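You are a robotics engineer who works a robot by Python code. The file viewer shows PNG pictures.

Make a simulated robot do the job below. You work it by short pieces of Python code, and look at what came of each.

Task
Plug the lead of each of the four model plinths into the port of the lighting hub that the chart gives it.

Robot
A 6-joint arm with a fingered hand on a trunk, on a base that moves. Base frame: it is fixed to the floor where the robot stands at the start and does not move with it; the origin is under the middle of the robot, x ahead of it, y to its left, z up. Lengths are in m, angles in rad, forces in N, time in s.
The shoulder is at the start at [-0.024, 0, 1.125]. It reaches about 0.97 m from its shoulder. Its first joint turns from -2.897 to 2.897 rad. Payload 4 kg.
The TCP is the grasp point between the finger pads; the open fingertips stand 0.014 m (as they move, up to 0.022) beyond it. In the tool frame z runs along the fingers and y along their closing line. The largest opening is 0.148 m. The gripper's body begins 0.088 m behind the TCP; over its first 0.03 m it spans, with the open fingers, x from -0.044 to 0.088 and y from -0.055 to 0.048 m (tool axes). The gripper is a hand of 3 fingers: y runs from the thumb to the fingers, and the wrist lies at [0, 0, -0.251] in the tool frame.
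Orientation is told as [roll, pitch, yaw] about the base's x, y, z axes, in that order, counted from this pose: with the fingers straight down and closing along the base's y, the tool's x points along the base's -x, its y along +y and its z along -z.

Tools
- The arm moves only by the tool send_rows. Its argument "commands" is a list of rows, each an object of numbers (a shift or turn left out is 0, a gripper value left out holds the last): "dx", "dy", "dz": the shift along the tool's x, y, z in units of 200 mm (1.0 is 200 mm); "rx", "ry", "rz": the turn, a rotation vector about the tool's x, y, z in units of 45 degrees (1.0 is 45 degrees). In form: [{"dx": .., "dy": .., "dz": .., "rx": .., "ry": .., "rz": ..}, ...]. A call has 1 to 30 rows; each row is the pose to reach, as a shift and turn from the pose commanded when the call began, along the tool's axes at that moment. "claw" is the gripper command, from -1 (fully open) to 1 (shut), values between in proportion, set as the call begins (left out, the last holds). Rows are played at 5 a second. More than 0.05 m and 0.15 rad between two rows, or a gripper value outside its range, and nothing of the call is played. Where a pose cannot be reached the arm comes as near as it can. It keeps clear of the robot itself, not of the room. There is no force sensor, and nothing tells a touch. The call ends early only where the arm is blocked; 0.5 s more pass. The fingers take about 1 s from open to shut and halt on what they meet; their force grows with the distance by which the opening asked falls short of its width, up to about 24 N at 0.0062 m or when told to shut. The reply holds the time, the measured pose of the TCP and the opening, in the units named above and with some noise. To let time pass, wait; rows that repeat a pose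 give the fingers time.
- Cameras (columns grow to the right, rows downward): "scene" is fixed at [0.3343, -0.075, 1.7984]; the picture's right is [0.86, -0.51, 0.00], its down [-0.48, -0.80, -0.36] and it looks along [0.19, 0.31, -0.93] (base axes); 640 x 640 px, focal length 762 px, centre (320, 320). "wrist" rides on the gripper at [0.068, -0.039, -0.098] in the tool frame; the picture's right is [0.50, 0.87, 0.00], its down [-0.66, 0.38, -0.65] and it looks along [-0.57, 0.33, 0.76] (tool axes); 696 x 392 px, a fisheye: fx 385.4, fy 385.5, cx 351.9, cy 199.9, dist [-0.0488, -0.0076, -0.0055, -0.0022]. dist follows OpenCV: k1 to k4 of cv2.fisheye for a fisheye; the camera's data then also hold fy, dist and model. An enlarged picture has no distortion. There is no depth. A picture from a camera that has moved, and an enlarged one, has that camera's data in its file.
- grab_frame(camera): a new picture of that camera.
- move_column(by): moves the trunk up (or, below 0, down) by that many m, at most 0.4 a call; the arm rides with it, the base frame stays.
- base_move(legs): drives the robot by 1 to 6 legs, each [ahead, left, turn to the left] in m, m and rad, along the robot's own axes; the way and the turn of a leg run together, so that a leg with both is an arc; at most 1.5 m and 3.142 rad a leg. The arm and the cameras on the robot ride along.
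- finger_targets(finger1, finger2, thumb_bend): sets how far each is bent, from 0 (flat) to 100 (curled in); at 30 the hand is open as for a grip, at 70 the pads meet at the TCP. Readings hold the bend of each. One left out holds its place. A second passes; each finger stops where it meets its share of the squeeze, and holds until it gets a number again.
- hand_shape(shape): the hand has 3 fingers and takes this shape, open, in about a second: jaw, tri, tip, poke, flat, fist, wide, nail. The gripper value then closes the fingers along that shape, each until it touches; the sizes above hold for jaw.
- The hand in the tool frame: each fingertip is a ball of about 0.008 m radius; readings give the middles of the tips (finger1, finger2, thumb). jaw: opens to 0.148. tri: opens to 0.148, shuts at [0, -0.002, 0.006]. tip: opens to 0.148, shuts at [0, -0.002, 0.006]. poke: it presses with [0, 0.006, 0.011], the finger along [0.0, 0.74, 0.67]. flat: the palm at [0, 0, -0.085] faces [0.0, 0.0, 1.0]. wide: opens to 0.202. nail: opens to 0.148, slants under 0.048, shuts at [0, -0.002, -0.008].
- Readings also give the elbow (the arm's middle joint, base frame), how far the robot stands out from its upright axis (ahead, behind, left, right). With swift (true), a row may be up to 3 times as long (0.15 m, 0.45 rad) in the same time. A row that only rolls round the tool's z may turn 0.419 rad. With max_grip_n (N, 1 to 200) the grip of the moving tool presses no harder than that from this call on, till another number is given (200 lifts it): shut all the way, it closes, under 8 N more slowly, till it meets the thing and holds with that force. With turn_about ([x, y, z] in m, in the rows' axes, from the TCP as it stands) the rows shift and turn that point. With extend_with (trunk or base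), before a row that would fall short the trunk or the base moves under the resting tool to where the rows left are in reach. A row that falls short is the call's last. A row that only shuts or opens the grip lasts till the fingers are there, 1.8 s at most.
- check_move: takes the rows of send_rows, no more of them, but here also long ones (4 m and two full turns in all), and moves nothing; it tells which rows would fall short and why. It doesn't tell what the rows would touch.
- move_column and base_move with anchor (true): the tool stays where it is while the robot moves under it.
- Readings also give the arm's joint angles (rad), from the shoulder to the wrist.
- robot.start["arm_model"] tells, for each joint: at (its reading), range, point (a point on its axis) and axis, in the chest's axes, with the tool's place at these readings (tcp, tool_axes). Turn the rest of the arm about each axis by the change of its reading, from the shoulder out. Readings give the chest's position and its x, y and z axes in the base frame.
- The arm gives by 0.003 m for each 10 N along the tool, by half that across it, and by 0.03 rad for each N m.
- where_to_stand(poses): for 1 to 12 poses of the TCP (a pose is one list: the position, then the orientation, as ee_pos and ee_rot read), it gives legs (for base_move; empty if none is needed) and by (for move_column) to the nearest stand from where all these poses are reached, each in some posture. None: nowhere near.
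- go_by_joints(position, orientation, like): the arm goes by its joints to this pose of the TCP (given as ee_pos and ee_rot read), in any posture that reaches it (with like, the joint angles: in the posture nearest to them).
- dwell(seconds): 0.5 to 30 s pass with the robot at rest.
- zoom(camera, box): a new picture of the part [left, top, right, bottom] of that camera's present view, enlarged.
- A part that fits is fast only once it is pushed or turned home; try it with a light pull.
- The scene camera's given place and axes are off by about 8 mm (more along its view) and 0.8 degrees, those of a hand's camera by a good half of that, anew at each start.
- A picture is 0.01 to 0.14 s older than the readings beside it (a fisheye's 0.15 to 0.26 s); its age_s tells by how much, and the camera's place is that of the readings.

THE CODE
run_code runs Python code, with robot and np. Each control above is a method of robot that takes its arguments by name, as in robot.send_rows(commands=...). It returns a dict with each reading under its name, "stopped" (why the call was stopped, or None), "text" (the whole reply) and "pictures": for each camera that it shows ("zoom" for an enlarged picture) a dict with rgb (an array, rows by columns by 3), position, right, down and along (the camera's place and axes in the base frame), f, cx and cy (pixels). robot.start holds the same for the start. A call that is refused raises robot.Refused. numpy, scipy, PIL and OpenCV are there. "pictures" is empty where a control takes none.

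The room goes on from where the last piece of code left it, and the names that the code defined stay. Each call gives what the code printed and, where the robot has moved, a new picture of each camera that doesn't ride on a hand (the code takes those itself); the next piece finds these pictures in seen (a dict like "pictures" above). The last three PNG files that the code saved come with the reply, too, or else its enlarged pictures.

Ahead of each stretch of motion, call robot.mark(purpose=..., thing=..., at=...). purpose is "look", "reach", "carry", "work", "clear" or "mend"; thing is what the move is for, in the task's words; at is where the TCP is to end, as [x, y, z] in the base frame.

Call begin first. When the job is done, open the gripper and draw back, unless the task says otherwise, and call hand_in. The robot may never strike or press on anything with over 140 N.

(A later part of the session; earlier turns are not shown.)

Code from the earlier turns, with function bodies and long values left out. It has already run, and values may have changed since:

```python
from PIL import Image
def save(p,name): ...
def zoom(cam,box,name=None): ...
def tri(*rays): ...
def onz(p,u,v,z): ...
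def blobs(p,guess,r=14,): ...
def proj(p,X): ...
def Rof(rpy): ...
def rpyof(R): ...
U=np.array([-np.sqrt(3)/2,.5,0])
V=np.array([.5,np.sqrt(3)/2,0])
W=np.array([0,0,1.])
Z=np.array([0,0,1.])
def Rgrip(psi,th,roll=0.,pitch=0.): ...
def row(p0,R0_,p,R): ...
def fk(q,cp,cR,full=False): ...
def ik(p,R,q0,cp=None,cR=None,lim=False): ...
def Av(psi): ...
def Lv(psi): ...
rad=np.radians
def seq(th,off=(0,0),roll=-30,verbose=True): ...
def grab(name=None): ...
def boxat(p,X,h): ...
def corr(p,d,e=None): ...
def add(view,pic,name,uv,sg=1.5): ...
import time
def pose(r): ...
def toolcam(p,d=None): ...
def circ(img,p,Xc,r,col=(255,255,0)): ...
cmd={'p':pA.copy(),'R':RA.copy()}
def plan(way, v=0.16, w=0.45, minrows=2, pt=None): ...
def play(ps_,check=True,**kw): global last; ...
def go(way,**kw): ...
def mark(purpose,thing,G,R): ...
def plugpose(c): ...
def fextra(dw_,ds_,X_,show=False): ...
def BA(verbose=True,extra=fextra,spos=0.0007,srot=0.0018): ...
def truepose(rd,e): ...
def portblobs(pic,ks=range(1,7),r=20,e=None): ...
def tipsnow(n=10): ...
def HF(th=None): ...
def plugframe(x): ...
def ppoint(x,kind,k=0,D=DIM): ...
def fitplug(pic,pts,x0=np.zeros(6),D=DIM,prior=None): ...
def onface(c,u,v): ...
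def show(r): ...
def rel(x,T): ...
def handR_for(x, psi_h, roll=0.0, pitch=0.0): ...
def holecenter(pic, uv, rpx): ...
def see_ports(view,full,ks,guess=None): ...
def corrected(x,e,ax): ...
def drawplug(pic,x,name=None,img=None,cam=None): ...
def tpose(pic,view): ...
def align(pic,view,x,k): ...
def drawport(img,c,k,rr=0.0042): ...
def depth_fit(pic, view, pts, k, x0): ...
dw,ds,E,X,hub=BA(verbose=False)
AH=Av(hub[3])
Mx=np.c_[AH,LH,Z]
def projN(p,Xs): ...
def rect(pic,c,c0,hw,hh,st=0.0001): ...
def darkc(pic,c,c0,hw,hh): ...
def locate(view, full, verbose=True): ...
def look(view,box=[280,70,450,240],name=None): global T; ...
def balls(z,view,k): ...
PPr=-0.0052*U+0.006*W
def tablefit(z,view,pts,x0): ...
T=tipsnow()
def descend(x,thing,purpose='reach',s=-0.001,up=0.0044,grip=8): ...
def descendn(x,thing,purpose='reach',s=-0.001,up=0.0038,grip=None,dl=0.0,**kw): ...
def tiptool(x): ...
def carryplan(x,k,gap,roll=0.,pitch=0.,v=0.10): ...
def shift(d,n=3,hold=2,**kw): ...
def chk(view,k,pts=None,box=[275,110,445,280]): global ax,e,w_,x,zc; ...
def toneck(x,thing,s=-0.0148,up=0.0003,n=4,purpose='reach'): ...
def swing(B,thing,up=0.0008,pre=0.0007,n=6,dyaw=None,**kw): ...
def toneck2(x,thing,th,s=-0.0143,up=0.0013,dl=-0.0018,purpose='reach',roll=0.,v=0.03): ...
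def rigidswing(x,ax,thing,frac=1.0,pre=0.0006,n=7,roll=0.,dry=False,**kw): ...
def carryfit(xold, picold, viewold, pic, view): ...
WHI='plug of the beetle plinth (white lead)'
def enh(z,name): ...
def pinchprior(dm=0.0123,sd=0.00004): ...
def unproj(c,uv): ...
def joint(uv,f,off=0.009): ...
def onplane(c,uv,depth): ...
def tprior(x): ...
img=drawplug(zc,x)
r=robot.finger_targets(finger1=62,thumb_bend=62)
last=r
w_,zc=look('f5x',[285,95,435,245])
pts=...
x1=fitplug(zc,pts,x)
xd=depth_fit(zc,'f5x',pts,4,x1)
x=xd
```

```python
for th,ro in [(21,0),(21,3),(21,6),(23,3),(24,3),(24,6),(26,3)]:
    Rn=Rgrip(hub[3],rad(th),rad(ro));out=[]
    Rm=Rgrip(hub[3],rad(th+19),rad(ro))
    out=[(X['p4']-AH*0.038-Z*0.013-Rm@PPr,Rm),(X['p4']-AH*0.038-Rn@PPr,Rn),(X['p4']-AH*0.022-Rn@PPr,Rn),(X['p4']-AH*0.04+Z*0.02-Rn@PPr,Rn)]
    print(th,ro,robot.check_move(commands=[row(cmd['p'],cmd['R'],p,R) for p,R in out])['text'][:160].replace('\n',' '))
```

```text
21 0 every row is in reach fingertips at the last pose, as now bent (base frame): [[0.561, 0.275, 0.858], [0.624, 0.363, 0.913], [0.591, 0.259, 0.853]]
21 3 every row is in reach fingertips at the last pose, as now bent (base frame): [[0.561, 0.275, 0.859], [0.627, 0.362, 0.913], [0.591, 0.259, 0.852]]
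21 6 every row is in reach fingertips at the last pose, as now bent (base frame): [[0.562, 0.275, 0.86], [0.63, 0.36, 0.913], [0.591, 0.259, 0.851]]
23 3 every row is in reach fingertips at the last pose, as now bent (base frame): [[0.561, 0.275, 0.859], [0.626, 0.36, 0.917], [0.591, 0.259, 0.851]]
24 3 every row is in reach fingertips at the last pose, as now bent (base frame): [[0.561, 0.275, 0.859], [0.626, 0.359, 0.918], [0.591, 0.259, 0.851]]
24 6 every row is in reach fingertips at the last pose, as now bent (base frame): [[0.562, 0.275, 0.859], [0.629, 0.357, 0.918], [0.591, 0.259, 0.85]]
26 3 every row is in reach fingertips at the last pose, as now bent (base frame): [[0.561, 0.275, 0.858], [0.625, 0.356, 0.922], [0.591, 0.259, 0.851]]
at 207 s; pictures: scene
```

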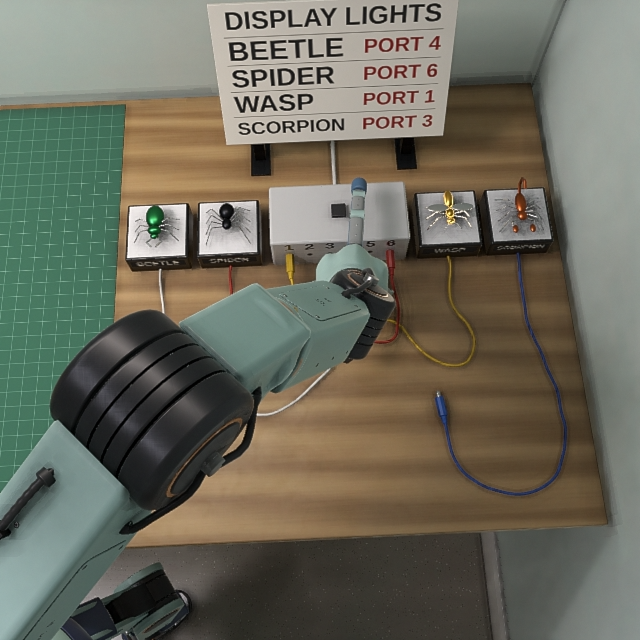

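```python
def toneck2(x,thing,th,s=-0.0146,up=0.0007,dl=-0.0012,purpose='reach',roll=0.,v=0.025,**kw):
    o,Rp=plugframe(np.r_[x[:5],0]);Rw=cmd['R']@Rp
    tg=cmd['p']+cmd['R']@o+Rw@np.array([s,dl,up]);Rn=Rgrip(np.arctan2(Rw[1,0],Rw[0,0]),th,roll)
    print('move',(tg-cmd['p']-cmd['R']@PPr)@Mx*1e3)
    robot.mark(purpose=purpose,thing=thing,at=[float(v) for v in tg-Rn@PPr])
    ps_=plan([(tg,Rn)],v=v,w=0.2,pt=PPr,minrows=3);play(ps_+[ps_[-1]],**kw);show(last)
toneck2(x,WHI,rad(41),roll=rad(3),max_grip_n=21)
r=robot.finger_targets(finger1=65.6,thumb_bend=65.6);last=r;show(r);time.sleep(0.3)
w_,zc=look('f6x',[285,115,425,255]);enh(zc,'zf6x.png');print((T@np.c_[U,V,W]*1e3).round(1));balls(zc,'f6x',4)
```

```text
move [-19.1117  -0.1469  -3.7402]
rows 7 stopped None t 208.1 | meas-cmd mm [-0.8409  0.4894 -1.5834] mrad [-3.4357  0.4882 -3.295 ]
  pinch [0.5749 0.2643 0.8292] q [-0.218, 0.885, 0.0, 1.566, -1.742, -0.546, -0.028] tips [[0.0208, 0.0106, 0.006], [-0.0966, 0.0563, -0.014], [-0.0003, -0.0232, 0.006]] [62.0, 3.0, 62.0] chest [-0.0543, 0.0003, 1.1289]
t 208.1 meas-cmd [-0.8409  0.4894 -1.5834] [-3.4357  0.4882 -3.295 ] bend [62.0, 3.0, 62.0] width 0.0244
[[-12.7, 19.6, 6.0], [-11.3, -20.2, 6.0]]
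t 209.0 meas-cmd [-0.8409  0.6894 -1.4834] [-2.2519 -0.0688 -0.7556] bend [65.0, 3.0, 65.0] width 0.0149
[[-8.7, 14.4, 6.3], [-9.1, -14.5, 6.4]]
[[ -8.5  15.5   5.9]
 [111.1   0.7 -13.1]
 [ -8.5 -14.5   5.9]]
true-cmd [ 0.07  0.9  -0.43] balls rel port [[-40.5, 13.5, -14.4], [-39.6, -16.5, -15.9]] mid [-40.03  -1.49 -15.15]
at 209 s; pictures: scene, zf6x.png
```

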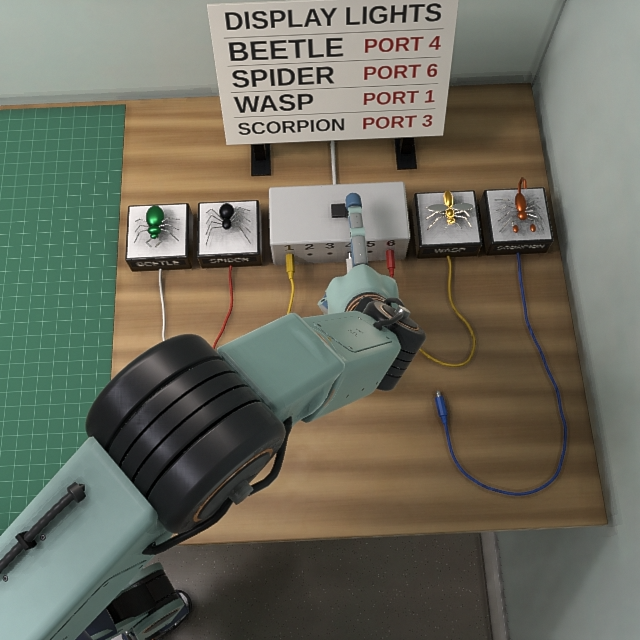

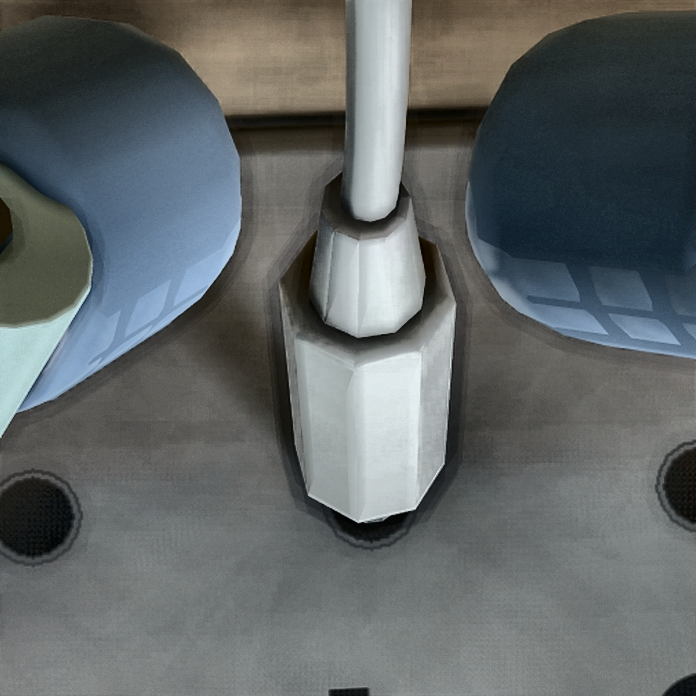

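```python
pts=[('b',0,(355,371)),('b',-1,(295,338)),('b',1,(423,355)),('b',-2,(278,283)),('b',2,(455,305)),('f',0,(359,522)),('f',-1,(309,495)),('f',1,(415,509)),('f',2,(445,464))]
x1=fitplug(zc,pts,np.array([0.022,0.001,-0.012,0,0.0,-0.2]));align(zc,'f6x',x1,4)
xd=depth_fit(zc,'f6x',pts,4,x1);rel(xd,T);x=xd;drawplug(zc,x,'o.png')
for xx in (x1,xd):
    o,Rp=plugframe(np.r_[xx[:5],0]);print('pinch in plug frame',((PPr-o)@Rp*1e3).round(2))
```

```text
pos mm [ 21.8773   1.1215 -11.4646] ypr deg [ 1.0722 -0.5437 -8.6694] rms 0.86 sd [0.7934 0.0449 0.4185] [0.1719 0.2735 0.4602]
f6x pin tip rel port (in,left,up) mm [-0.01  0.04  0.03] axis yaw,pitch deg [ 1.8 18.4] axis at face [0.   0.04 0.03]
pos mm [ 21.9283   1.1197 -11.4916] ypr deg [ 1.0568 -0.5337 -8.6468] rms 0.82 sd [0.3742 0.0416 0.1913] [0.152  0.2407 0.4459]
  constrained depth mm 0.04 yaw,pitch [ 1.8 18.4]
tip in plug frame [-16.9  14.7  -1.7] 14.8
tip in plug frame [-17.4 -15.3  -1.8] 15.4
axis below pinch line mm -1.75
pinch in plug frame [-14.05  -0.86  -0.6 ]
pinch in plug frame [-14.1   -0.86  -0.57]
at 209 s; pictures: o.png
```

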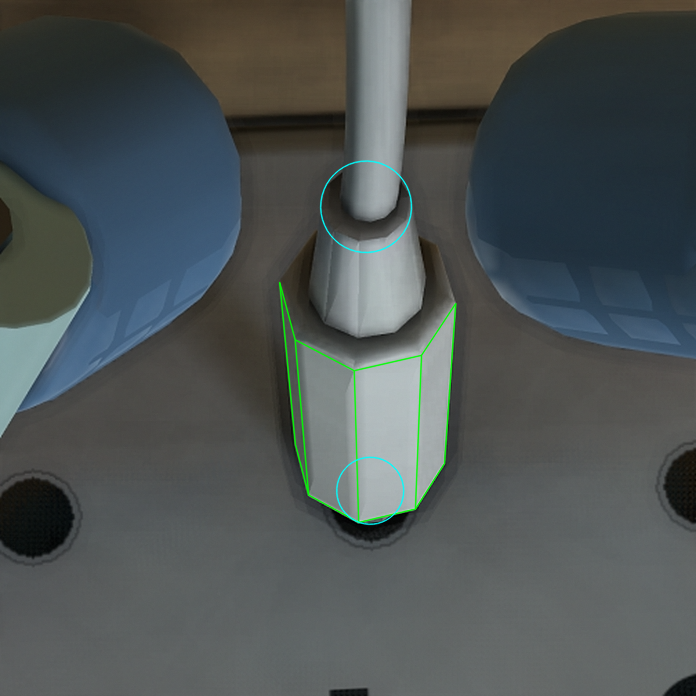

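```python
zo,xo=zc,x
shift([-0.6,0.0,0.7],n=1,hold=1)
w_,zc=look('f7x',[285,115,425,255]);balls(zc,'f7x',4)
x=carryfit(xo,zo,'f6x',zc,'f7x');enh(zc,'zf7x.png');drawplug(zc,x,'o.png')
o,Rp=plugframe(np.r_[x[:5],0]);print('pinch in plug frame',((PPr-o)@Rp*1e3).round(2))
```

```text
rows 2 stopped None t 209.5 | meas-cmd mm [-0.96   -0.4804  0.4166] mrad [-2.2519 -0.0688 -0.7556]
  pinch [0.5746 0.2628 0.8319] q [-0.218, 0.881, 0.0, 1.569, -1.744, -0.546, -0.03] tips [[0.0147, 0.0081, 0.0063], [-0.0966, 0.0563, -0.014], [0.0006, -0.0171, 0.0064]] [65.0, 3.0, 65.0] chest [-0.0544, 0.0003, 1.1289]
t 209.5 meas-cmd [-0.96   -0.4804  0.4166] [-2.2519 -0.0688 -0.7556] bend [65.0, 3.0, 65.0] width 0.0149
[[-8.7, 14.4, 6.3], [-9.1, -14.5, 6.4]]
true-cmd [ 0.67  0.84 -0.72] balls rel port [[-40.4, 13.5, -14.0], [-39.6, -16.5, -15.5]] mid [-40.    -1.53 -14.74]
pinch in plug frame [-13.97  -0.91  -0.18]
at 210 s; pictures: scene, zf7x.png, o.png
```

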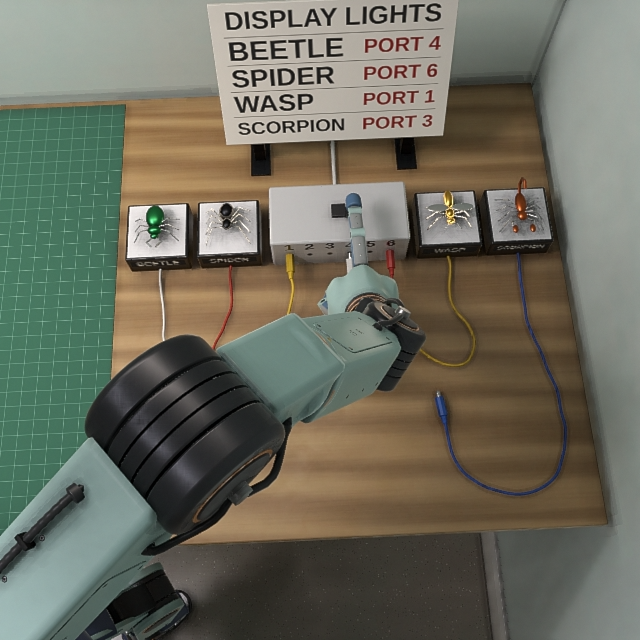

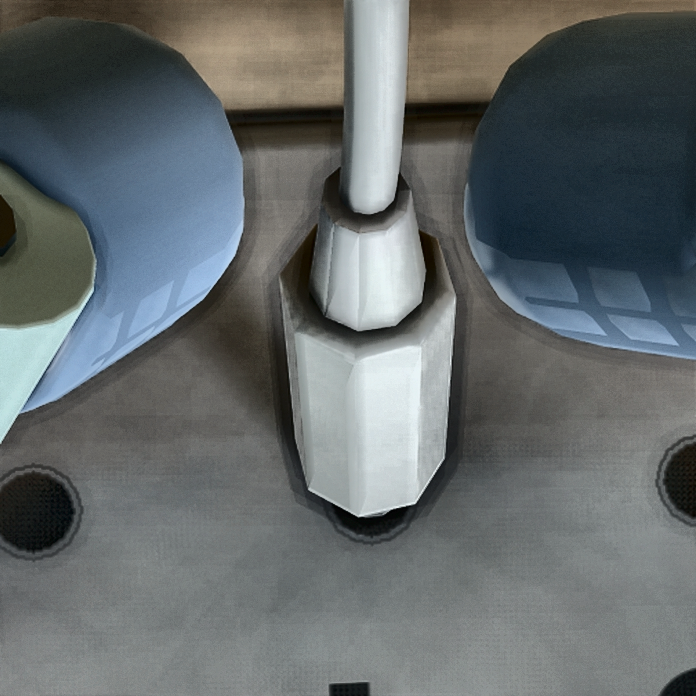

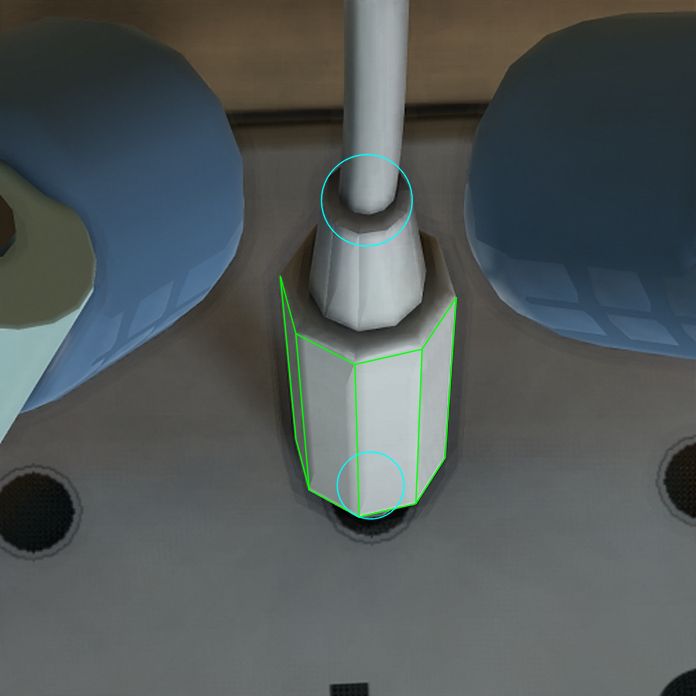

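```python
r=robot.finger_targets(finger1=69.5,thumb_bend=69.5);last=r;show(r);time.sleep(0.5)
w_,zc=look('f8x',[285,115,425,255]);enh(zc,'zf8x.png');print((T@np.c_[U,V,W]*1e3).round(1));balls(zc,'f8x',4)
```

```text
t 210.7 meas-cmd [-1.36   -0.9804  0.3166] [-3.7784 -0.7757 -1.8373] bend [68.0, 3.0, 69.0] width 0.003
[[-5.3, 10.6, 7.3], [-4.8, -7.5, 5.2]]
[[ -4.3  10.8   6.9]
 [111.2   0.7 -13. ]
 [ -4.5  -7.5   6. ]]
true-cmd [-0.84  0.94 -0.21] balls rel port [[-38.0, 8.9, -11.8], [-38.3, -9.5, -12.1]] mid [-38.13  -0.31 -11.94]
at 211 s; pictures: scene, zf8x.png
```

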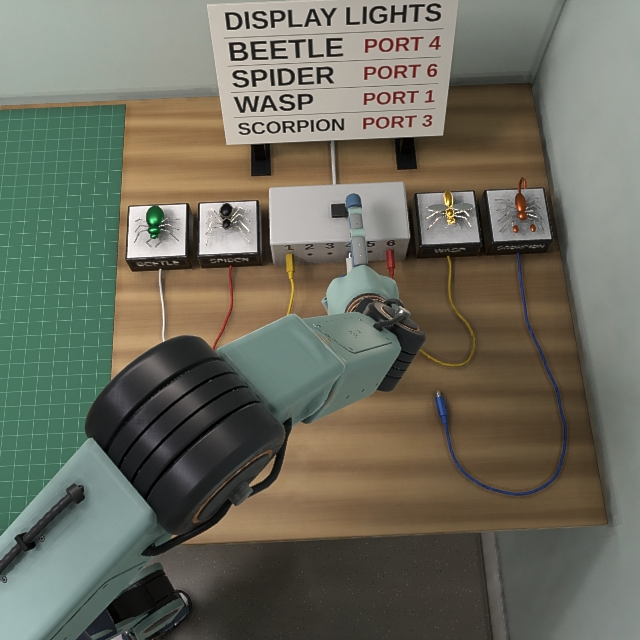

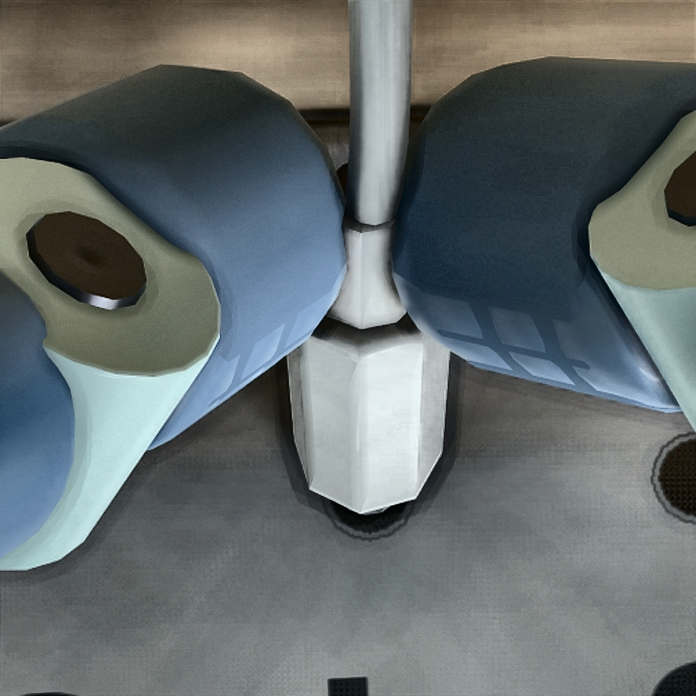

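```python
pts=[('b',0,(358,361)),('b',1,(426,346)),('f',0,(360,513)),('f',-1,(310,487)),('f',1,(415,499)),('f',2,(443,453))]
xd=depth_fit(zc,'f8x',pts,4,x);rel(xd,T);x=xd;drawplug(zc,x,'o.png');e,ax=align(zc,'f8x',x,4)
print(rigidswing(x,ax,WHI,dry=True)[:200])
```

```text
pos mm [ 23.1374   1.2367 -12.8552] ypr deg [ 0.5049 -0.5463 -7.3758] rms 0.51 sd [0.4002 0.0754 0.2064] [0.1958 0.2698 0.7116]
  constrained depth mm 0.13 yaw,pitch [ 1.2 18.4]
tip in plug frame [-14.    9.7   0.3] 9.7
tip in plug frame [-14.8  -8.7   1. ] 8.7
axis below pinch line mm 0.66
f8x pin tip rel port (in,left,up) mm [0.13 0.04 0.05] axis yaw,pitch deg [ 1.2 18.4] axis at face [0.   0.04 0.01]
every row is in reach
fingertips at the last pose, as now bent (base frame): [[0.576, 0.291, 0.835], [0.635, 0.371, 0.897], [0.592, 0.281, 0.835]]
at 211 s; pictures: scene, o.png
```

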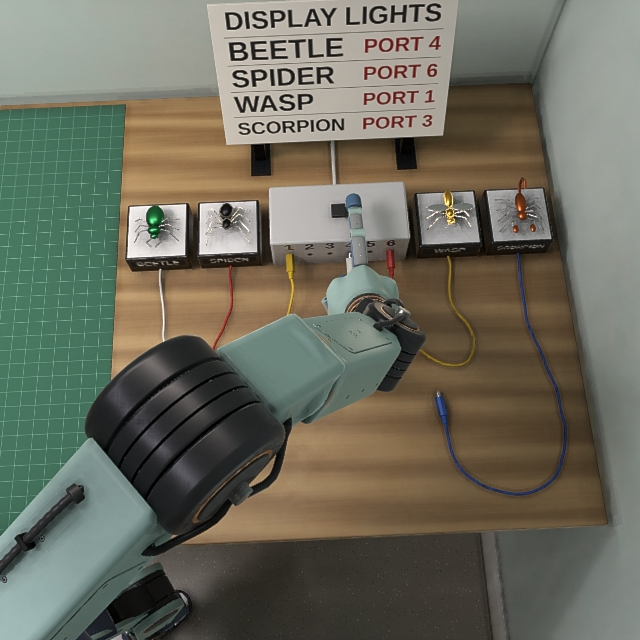

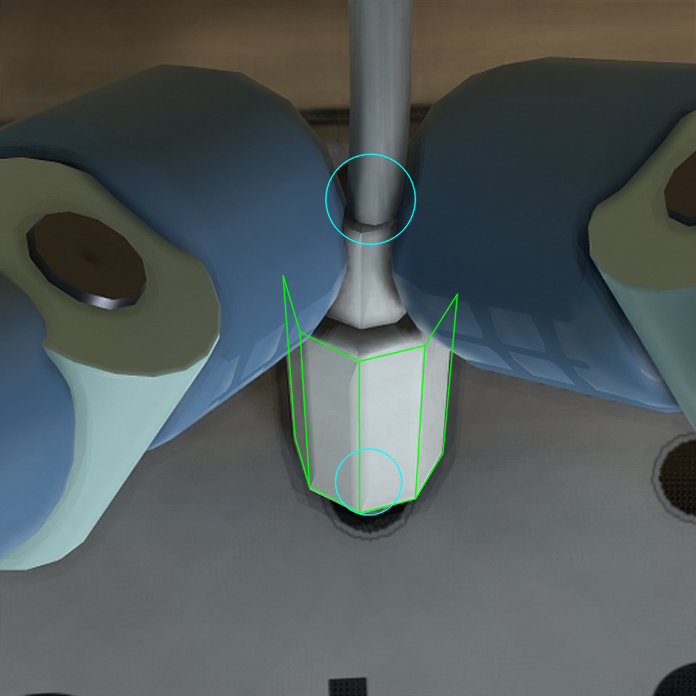

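```python
rigidswing(x,ax,WHI,n=11,pre=0.0015)
w_,zc=look('f9x',[285,115,425,255]);B=balls(zc,'f9x',4);print((T@np.c_[U,V,W]*1e3).round(1));enh(zc,'zf9x.png')
drawplug(zc,x,'o.png');e,ax=align(zc,'f9x',x,4)
```

```text
rows 13 stopped None t 213.4 | meas-cmd mm [-0.819  -0.1919  1.0237] mrad [ 2.3905 -2.6853  1.8232]
  pinch [0.5752 0.2662 0.8477] q [-0.311, 0.866, 0.0, 1.391, -2.618, -0.567, 0.913] tips [[0.0099, 0.0065, 0.0073], [-0.0966, 0.0563, -0.014], [-0.0001, -0.0087, 0.0056]] [68.0, 3.0, 69.0] chest [-0.0545, 0.0001, 1.1289]
t 213.4 meas-cmd [-0.819  -0.1919  1.0237] [ 2.3905 -2.6853  1.8232] bend [68.0, 3.0, 69.0] width 0.003
[[-5.3, 10.6, 7.3], [-4.3, -7.6, 5.6]]
true-cmd [-0.47  0.35  0.62] balls rel port [[-37.6, 9.1, 0.8], [-38.6, -9.4, 1.5]] mid [-38.14  -0.14   1.14]
[[ -4.3  10.8   7. ]
 [111.1   0.7 -13. ]
 [ -4.5  -7.6   5. ]]
f9x pin tip rel port (in,left,up) mm [ 2.15 -0.4   0.23] axis yaw,pitch deg [0.3 0.3] axis at face [ 0.   -0.41  0.22]
at 213 s; pictures: scene, zf9x.png, o.png
```

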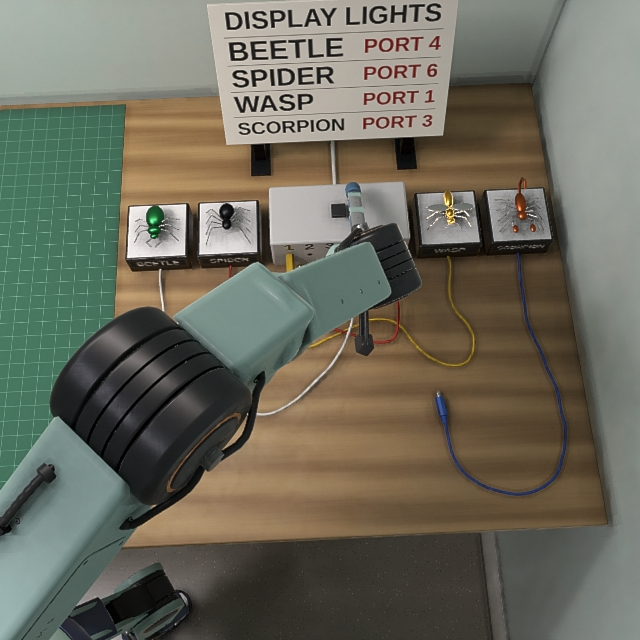

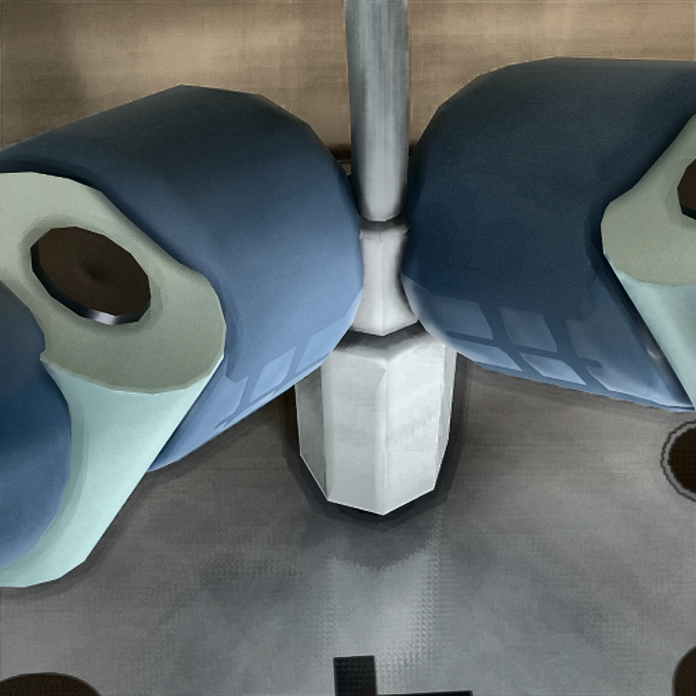

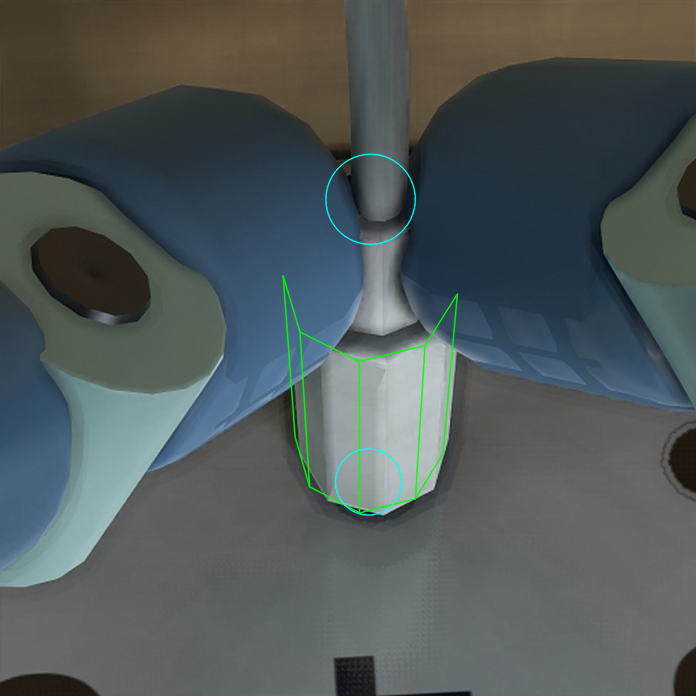

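```python
pts=[('b',0,(386,363)),('b',-1,(322,353)),('f',0,(382,515)),('f',-1,(327,500)),('f',1,(434,489)),('f',-2,(300,454))]
xd=depth_fit(zc,'f9x',pts,4,x);rel(xd,T);x=xd;e,ax=align(zc,'f9x',x,4)
dl=0.040*ax[1]*1e3;du=0.040*ax[2]*1e3;print(dl,du)
robot.mark(purpose='work',thing=WHI,at=[float(v) for v in cmd['p']+AH*0.012])
shift([6.5,np.clip(dl+0.4,-1.2,1.2),np.clip(du-0.2,-1,1)],n=4)
w_,zc=look('g1',[285,115,425,255]);B=balls(zc,'g1',4);print((T@np.c_[U,V,W]*1e3).round(1));enh(zc,'zg1.png')
```

```text
pos mm [ 23.872    1.6216 -12.9854] ypr deg [ 0.5142 -0.8412  6.7558] rms 1.29 sd [0.4003 0.0753 0.2047] [0.2007 0.2657 0.7116]
  constrained depth mm 2.88 yaw,pitch [ 0.3 -0. ]
tip in plug frame [-14.8   9.3   0.3] 9.3
tip in plug frame [-15.9  -9.1   2. ] 9.3
axis below pinch line mm 1.14
f9x pin tip rel port (in,left,up) mm [ 2.88 -0.   -0.  ] axis yaw,pitch deg [ 0.3 -0. ] axis at face [ 0.   -0.02 -0.  ]
0.2045703654162547 -0.004176528703609559
rows 6 stopped None t 215.1 | meas-cmd mm [-1.3283 -1.3184  0.1279] mrad [ 1.4297 -0.9311  1.8224]
  pinch [0.5773 0.2711 0.8466] q [-0.318, 0.876, 0.0, 1.37, -2.632, -0.574, 0.932] tips [[0.0081, 0.0052, 0.0048], [-0.0966, 0.0563, -0.014], [0.0, -0.0119, 0.0082]] [69.0, 3.0, 70.0] chest [-0.0547, -0.0002, 1.1289]
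t 215.1 meas-cmd [-1.3283 -1.3184  0.1279] [ 1.4297 -0.9311  1.8224] bend [69.0, 3.0, 70.0] width 0.0048
[[-4.4, 8.6, 4.8], [-6.0, -10.3, 8.2]]
true-cmd [-1.38  0.05 -0.11] balls rel port [[-33.0, 7.0, 1.6], [-33.2, -11.5, -2.8]] mid [-33.1   -2.27  -0.63]
[[ -4.4   8.5   4.9]
 [111.1   0.7 -13.1]
 [ -5.9 -10.2   8. ]]
at 215 s; pictures: scene, zg1.png
```

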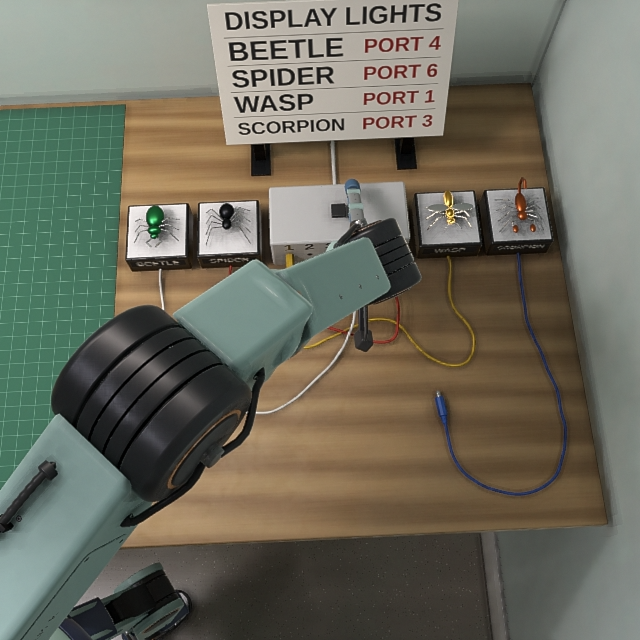

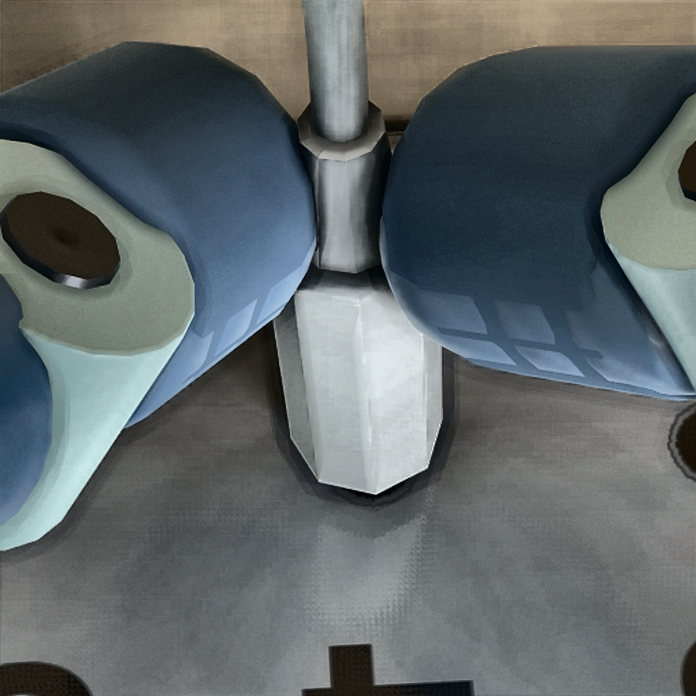

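```python
pts=[('b',0,(363,305)),('b',-1,(297,292)),('f',0,(374,494)),('f',-1,(318,481)),('f',1,(427,468)),('f',-2,(291,437)),('f',2,(442,418))]
xd=depth_fit(zc,'g1',pts,4,x);rel(xd,T)
r=robot.dwell(seconds=0.5);last=r;show(r)
w_,zc=look('g2',[285,115,425,255]);B=balls(zc,'g2',4);print((T@np.c_[U,V,W]*1e3).round(1));enh(zc,'zg2.png')
```

```text
pos mm [ 19.4657   0.4009 -13.9258] ypr deg [2.6245 4.4091 6.4211] rms 0.69 sd [0.3091 0.0631 0.171 ] [0.1922 0.2577 0.5838]
  constrained depth mm 3.94 yaw,pitch [2.1 5.3]
tip in plug frame [-10.6   8.6   4.1] 9.5
tip in plug frame [-12.  -10.1   0.8] 10.1
axis below pinch line mm 2.56
t 215.6 meas-cmd [-0.9283 -1.1184  0.4279] [ 1.4297 -0.9311  1.8224] bend [68.0, 3.0, 69.0] width 0.0049
[[-5.7, 9.3, 7.2], [-4.9, -10.0, 5.4]]
true-cmd [-1.93  0.27 -0.19] balls rel port [[-34.3, 8.4, -0.9], [-34.2, -10.5, -0.8]] mid [-34.27  -1.09  -0.87]
[[ -6.2   9.5   6.9]
 [111.1   0.7 -13.1]
 [ -5.5  -9.3   5.9]]
at 216 s; pictures: scene, zg2.png
```

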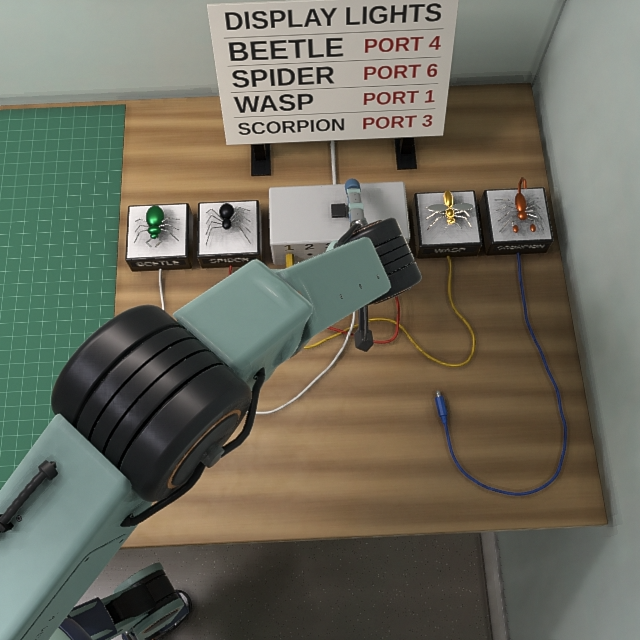

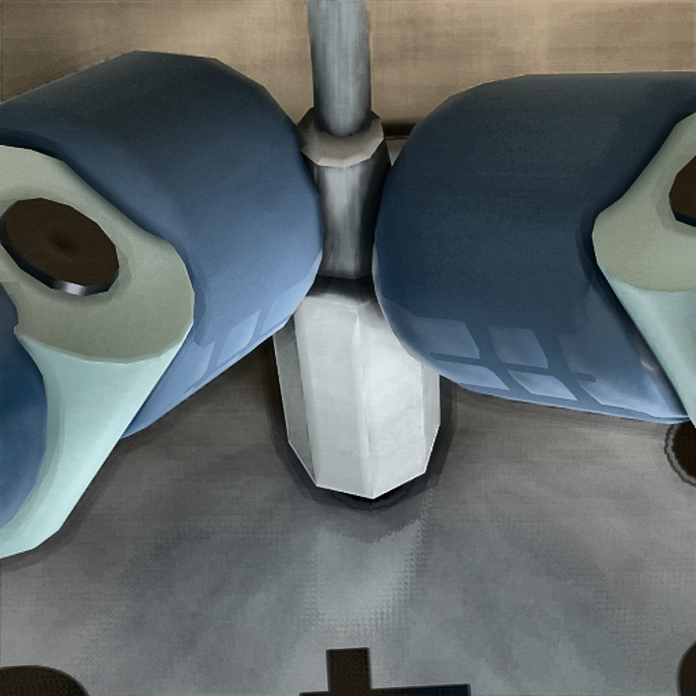

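```python
pts=[('b',0,(360,314)),('f',0,(372,498)),('f',-1,(316,485)),('f',1,(425,473)),('f',-2,(289,441)),('f',2,(440,423))]
xd=depth_fit(zc,'g2',pts,4,xd);rel(xd,T);x=xd;drawplug(zc,x,'o.png');e,ax=align(zc,'g2',x,4)
```

```text
pos mm [ 19.96     0.231  -13.6832] ypr deg [2.714  3.9786 6.0199] rms 0.44 sd [0.3159 0.0788 0.1814] [0.2421 0.3039 0.6069]
  constrained depth mm 3.9 yaw,pitch [2.3 4.9]
tip in plug frame [-12.1   9.9   1.4] 10.0
tip in plug frame [-12.7  -9.    2.6] 9.3
axis below pinch line mm 2.05
g2 pin tip rel port (in,left,up) mm [3.9  0.07 0.34] axis yaw,pitch deg [2.3 4.9] axis at face [ 0.   -0.09  0.  ]
at 216 s; pictures: o.png
```

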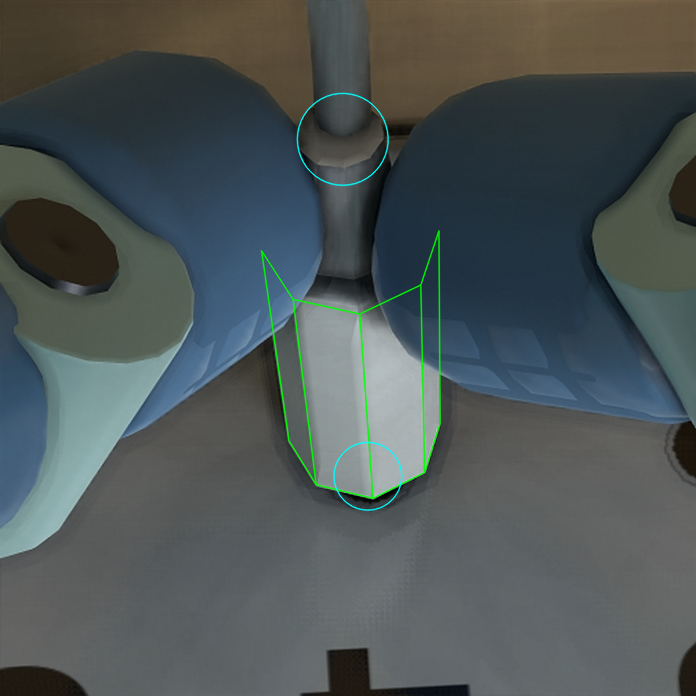

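```python
p0=cmd['p'].copy();Rc=cmd['R']
rows_=[(0.3,0.4,0.8),(0.8,0.9,1.7),(1.6,1.2,2.3),(2.6,1.3,2.6),(3.3,1.3,2.7),(3.5,1.3,2.7),(3.5,1.3,2.7),(3.5,1.3,2.7)]
play([(p0+Mx@np.array(d)*1e-3,Rc) for d in rows_]);show(last);time.sleep(0.3)
w_,zc=look('g3',[285,115,425,255]);B=balls(zc,'g3',4);print((T@np.c_[U,V,W]*1e3).round(1));enh(zc,'zg3.png')
```

```text
rows 8 stopped None t 217.3 | meas-cmd mm [-0.6184 -0.5198  2.7279] mrad [ 4.1819 -3.9863  0.1312]
  pinch [0.5784 0.2756 0.8518] q [-0.325, 0.871, 0.0, 1.367, -2.639, -0.578, 0.949] tips [[0.0105, 0.0042, 0.0081], [-0.0966, 0.0563, -0.014], [0.0003, -0.0094, 0.0038]] [68.0, 3.0, 68.0] chest [-0.0546, 0.0, 1.1289]
t 217.3 meas-cmd [-0.6184 -0.5198  2.7279] [ 4.1819 -3.9863  0.1312] bend [68.0, 3.0, 68.0] width 0.0012
[[-7.0, 8.9, 8.1], [-5.0, -8.0, 3.8]]
true-cmd [-0.7   0.39  1.43] balls rel port [[-29.7, 9.0, 2.2], [-29.3, -7.5, 5.8]] mid [-29.53   0.75   4.  ]
[[ -6.7   8.7   7.9]
 [111.1   0.7 -13. ]
 [ -4.6  -7.5   3.9]]
at 217 s; pictures: scene, zg3.png
```

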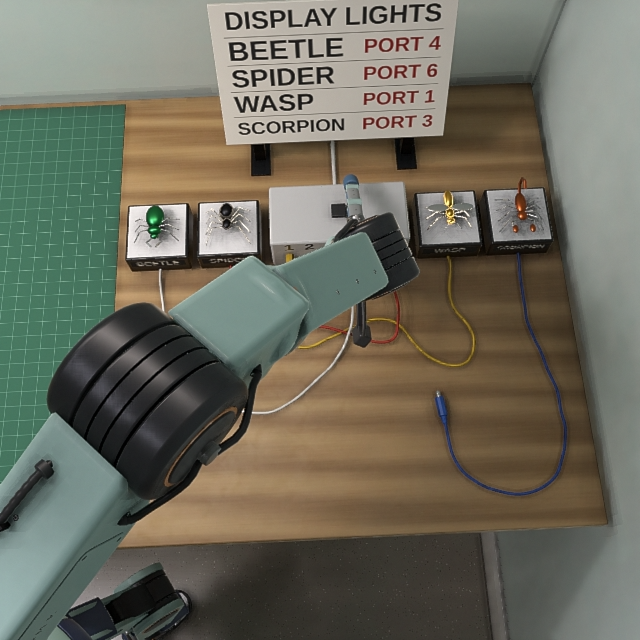

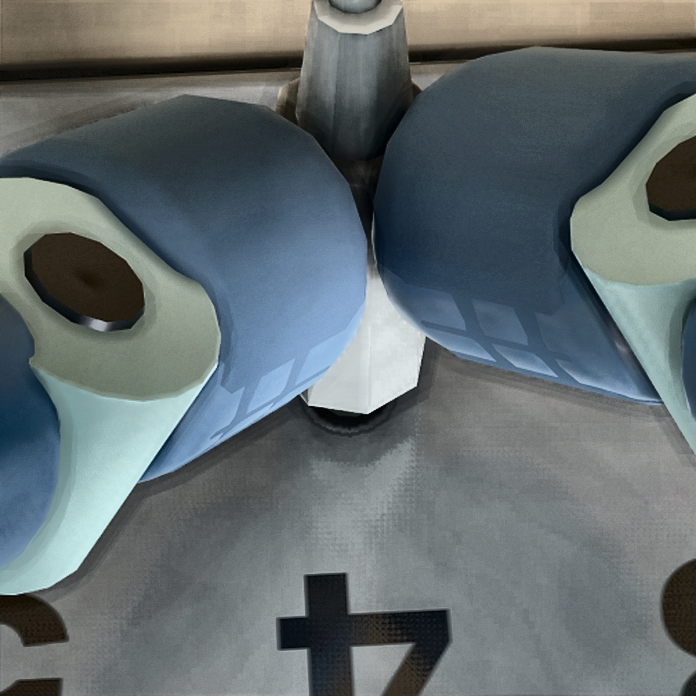

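```python
robot.mark(purpose='mend',thing=WHI,at=[float(v) for v in cmd['p']])
r=robot.finger_targets(finger1=65.6,thumb_bend=65.6);last=r;show(r);time.sleep(0.5)
w_,zc=look('g4',[280,85,430,235]);B=balls(zc,'g4',4);print((T@np.c_[U,V,W]*1e3).round(1));enh(zc,'zg4.png')
```

```text
t 218.2 meas-cmd [-0.2184  0.4802  0.8279] [ 3.1   -0.016  2.433] bend [65.0, 3.0, 64.0] width 0.0142
[[-8.1, 14.3, 6.5], [-8.4, -14.7, 5.0]]
true-cmd [0.15 1.42 0.24] balls rel port [[-30.8, 15.4, 2.6], [-31.8, -13.2, 1.8]] mid [-31.32   1.13   2.19]
[[ -8.1  14.2   5.9]
 [111.1   0.7 -13. ]
 [ -8.5 -14.5   4.9]]
at 218 s; pictures: scene, zg4.png
```

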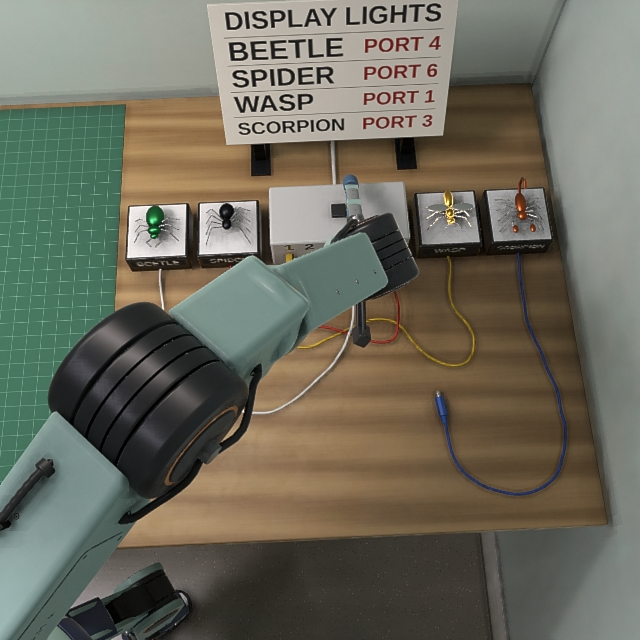

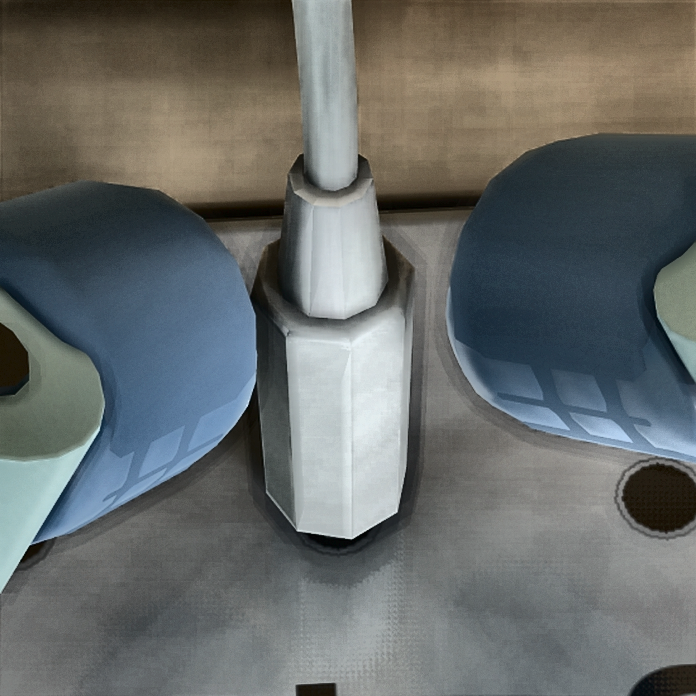

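```python
pts=[('b',0,(350,349)),('b',-1,(286,337)),('b',1,(405,316)),('b',-2,(251,295)),('b',2,(416,272)),('f',0,(352,538)),('f',-1,(297,530)),('f',1,(398,511)),('f',-2,(266,492))]
x1=fitplug(zc,pts,x);align(zc,'g4',x1,4)
xd=depth_fit(zc,'g4',pts,4,x1);rel(xd,T);x=xd;drawplug(zc,x,'o.png');e,ax=align(zc,'g4',x,4)
o,Rp=plugframe(np.r_[x[:5],0]);print('pinch in plug frame',((PPr-o)@Rp*1e3).round(2))
```

```text
pos mm [ 14.5358  -1.2602 -17.2281] ypr deg [ 0.3591  4.9816 11.3991] rms 1.09 sd [0.7646 0.047  0.47  ] [0.182  0.3592 0.5242]
g4 pin tip rel port (in,left,up) mm [4.1  0.1  0.25] axis yaw,pitch deg [-0.3  5.9] axis at face [ 0.    0.12 -0.18]
pos mm [ 14.2586  -1.2682 -17.0564] ypr deg [ 0.3138  4.8927 11.4808] rms 1.06 sd [0.2961 0.0443 0.1749] [0.1634 0.2805 0.5036]
  constrained depth mm 3.83 yaw,pitch [-0.3  5.8]
tip in plug frame [-8.7 15.5  4.9] 16.2
tip in plug frame [ -9.5 -13.1   5.8] 14.3
axis below pinch line mm 5.35
g4 pin tip rel port (in,left,up) mm [3.83 0.06 0.37] axis yaw,pitch deg [-0.3  5.8] axis at face [ 0.    0.08 -0.02]
pinch in plug frame [-5.95  1.3   5.65]
at 218 s; pictures: o.png
```

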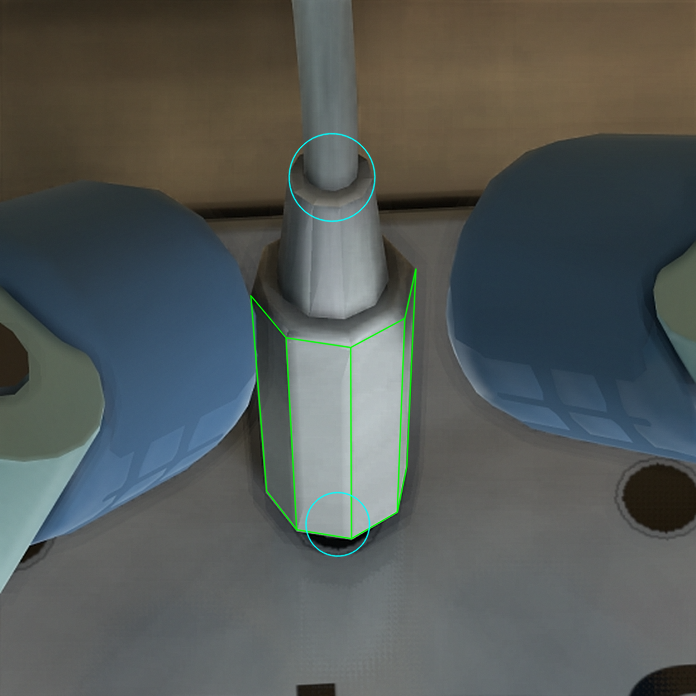

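```python
zo,xo=zc,x
toneck2(x,WHI,rad(27),s=-0.0147,up=0.0003,dl=-0.0013,roll=rad(3),purpose='mend',v=0.015);play([(cmd['p'],cmd['R'])]) if False else None
time.sleep(0.3)
w_,zc=look('g5',[285,115,425,255]);B=balls(zc,'g5',4);print((T@np.c_[U,V,W]*1e3).round(1));enh(zc,'zg5.png')
x=carryfit(xo,zo,'g4',zc,'g5');drawplug(zc,x,'o.png')
o,Rp=plugframe(np.r_[x[:5],0]);print('pinch in plug frame',((PPr-o)@Rp*1e3).round(2))
```

```text
move [-8.1995 -2.2319 -6.3065]
rows 6 stopped None t 219.5 | meas-cmd mm [0.5421 0.1748 0.0647] mrad [ 0.1713  0.3173 -2.3078]
  pinch [0.5772 0.2673 0.8423] q [-0.295, 0.862, 0.0, 1.443, -2.429, -0.508, 0.726] tips [[0.0142, 0.0083, 0.0065], [-0.0966, 0.0563, -0.014], [-0.0009, -0.0167, 0.0056]] [65.0, 3.0, 64.0] chest [-0.0544, 0.0002, 1.1289]
t 219.5 meas-cmd [0.5421 0.1748 0.0647] [ 0.1713  0.3173 -2.3078] bend [65.0, 3.0, 64.0] width 0.0144
[[-8.1, 14.3, 6.5], [-7.6, -14.9, 5.6]]
true-cmd [1.88 0.64 0.15] balls rel port [[-37.2, 12.4, -4.1], [-37.9, -16.2, -5.7]] mid [-37.54  -1.91  -4.92]
[[ -8.1  14.1   6. ]
 [111.1   0.6 -13.1]
 [ -8.6 -14.6   5.9]]
pinch in plug frame [-13.05  -2.05   0.13]
at 220 s; pictures: scene, zg5.png, o.png
```

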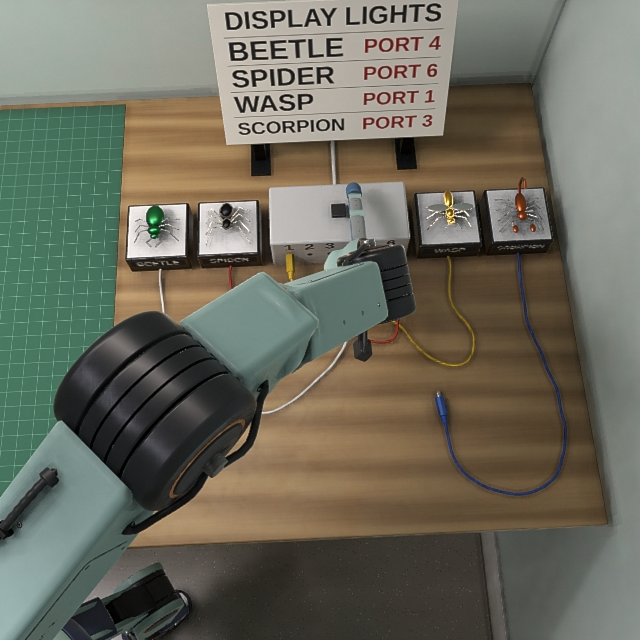

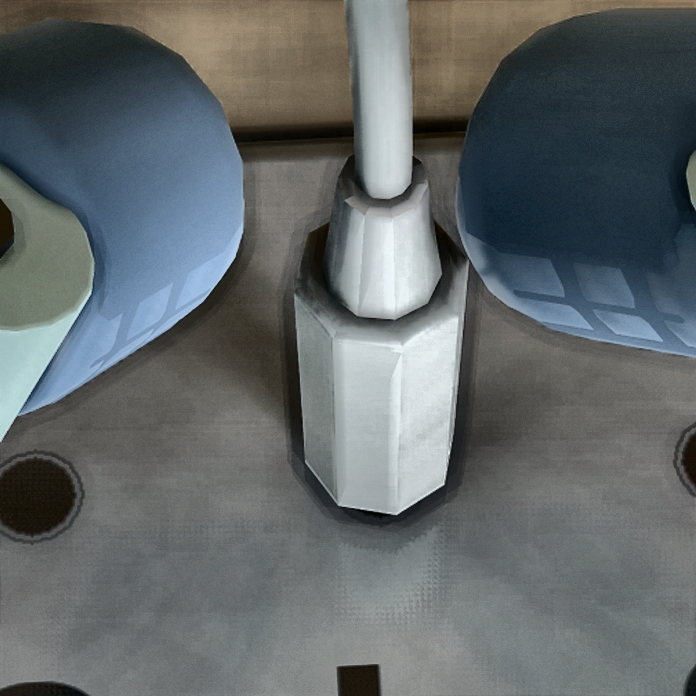

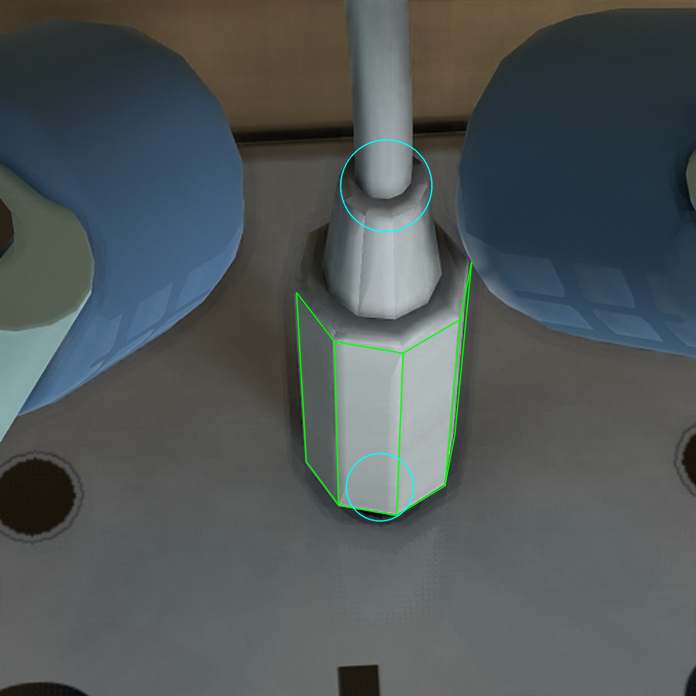

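```python
shift([-1.3,0.5,-0.5],n=1,hold=1)
r=robot.finger_targets(finger1=69.7,thumb_bend=69.7);last=r;show(r);time.sleep(0.5)
w_,zc=look('g6',[285,115,425,255]);enh(zc,'zg6.png');print((T@np.c_[U,V,W]*1e3).round(1));balls(zc,'g6',4)
```

```text
rows 2 stopped None t 220.1 | meas-cmd mm [ 0.6926 -0.3106  1.7647] mrad [ 0.1713  0.3173 -2.3078]
  pinch [0.5763 0.2659 0.8435] q [-0.293, 0.859, 0.0, 1.449, -2.426, -0.506, 0.721] tips [[0.0142, 0.0083, 0.0065], [-0.0966, 0.0563, -0.014], [-0.0009, -0.0167, 0.0056]] [65.0, 3.0, 64.0] chest [-0.0544, 0.0003, 1.1289]
t 220.1 meas-cmd [ 0.6926 -0.3106  1.7647] [ 0.1713  0.3173 -2.3078] bend [65.0, 3.0, 64.0] width 0.0144
[[-8.1, 14.3, 6.5], [-7.6, -14.9, 5.6]]
t 221.2 meas-cmd [ 0.5926 -0.8106  1.6647] [-0.7543  2.0903 -2.3081] bend [69.0, 3.0, 69.0] width 0.003
[[-4.3, 9.3, 6.2], [-6.1, -7.8, 6.4]]
[[ -4.8   9.9   5.9]
 [111.2   0.6 -13.1]
 [ -4.9  -8.5   6. ]]
true-cmd [0.01 0.45 0.82] balls rel port [[-37.5, 8.4, -2.6], [-37.8, -9.9, -3.7]] mid [-37.64  -0.76  -3.15]
at 221 s; pictures: scene, zg6.png
```

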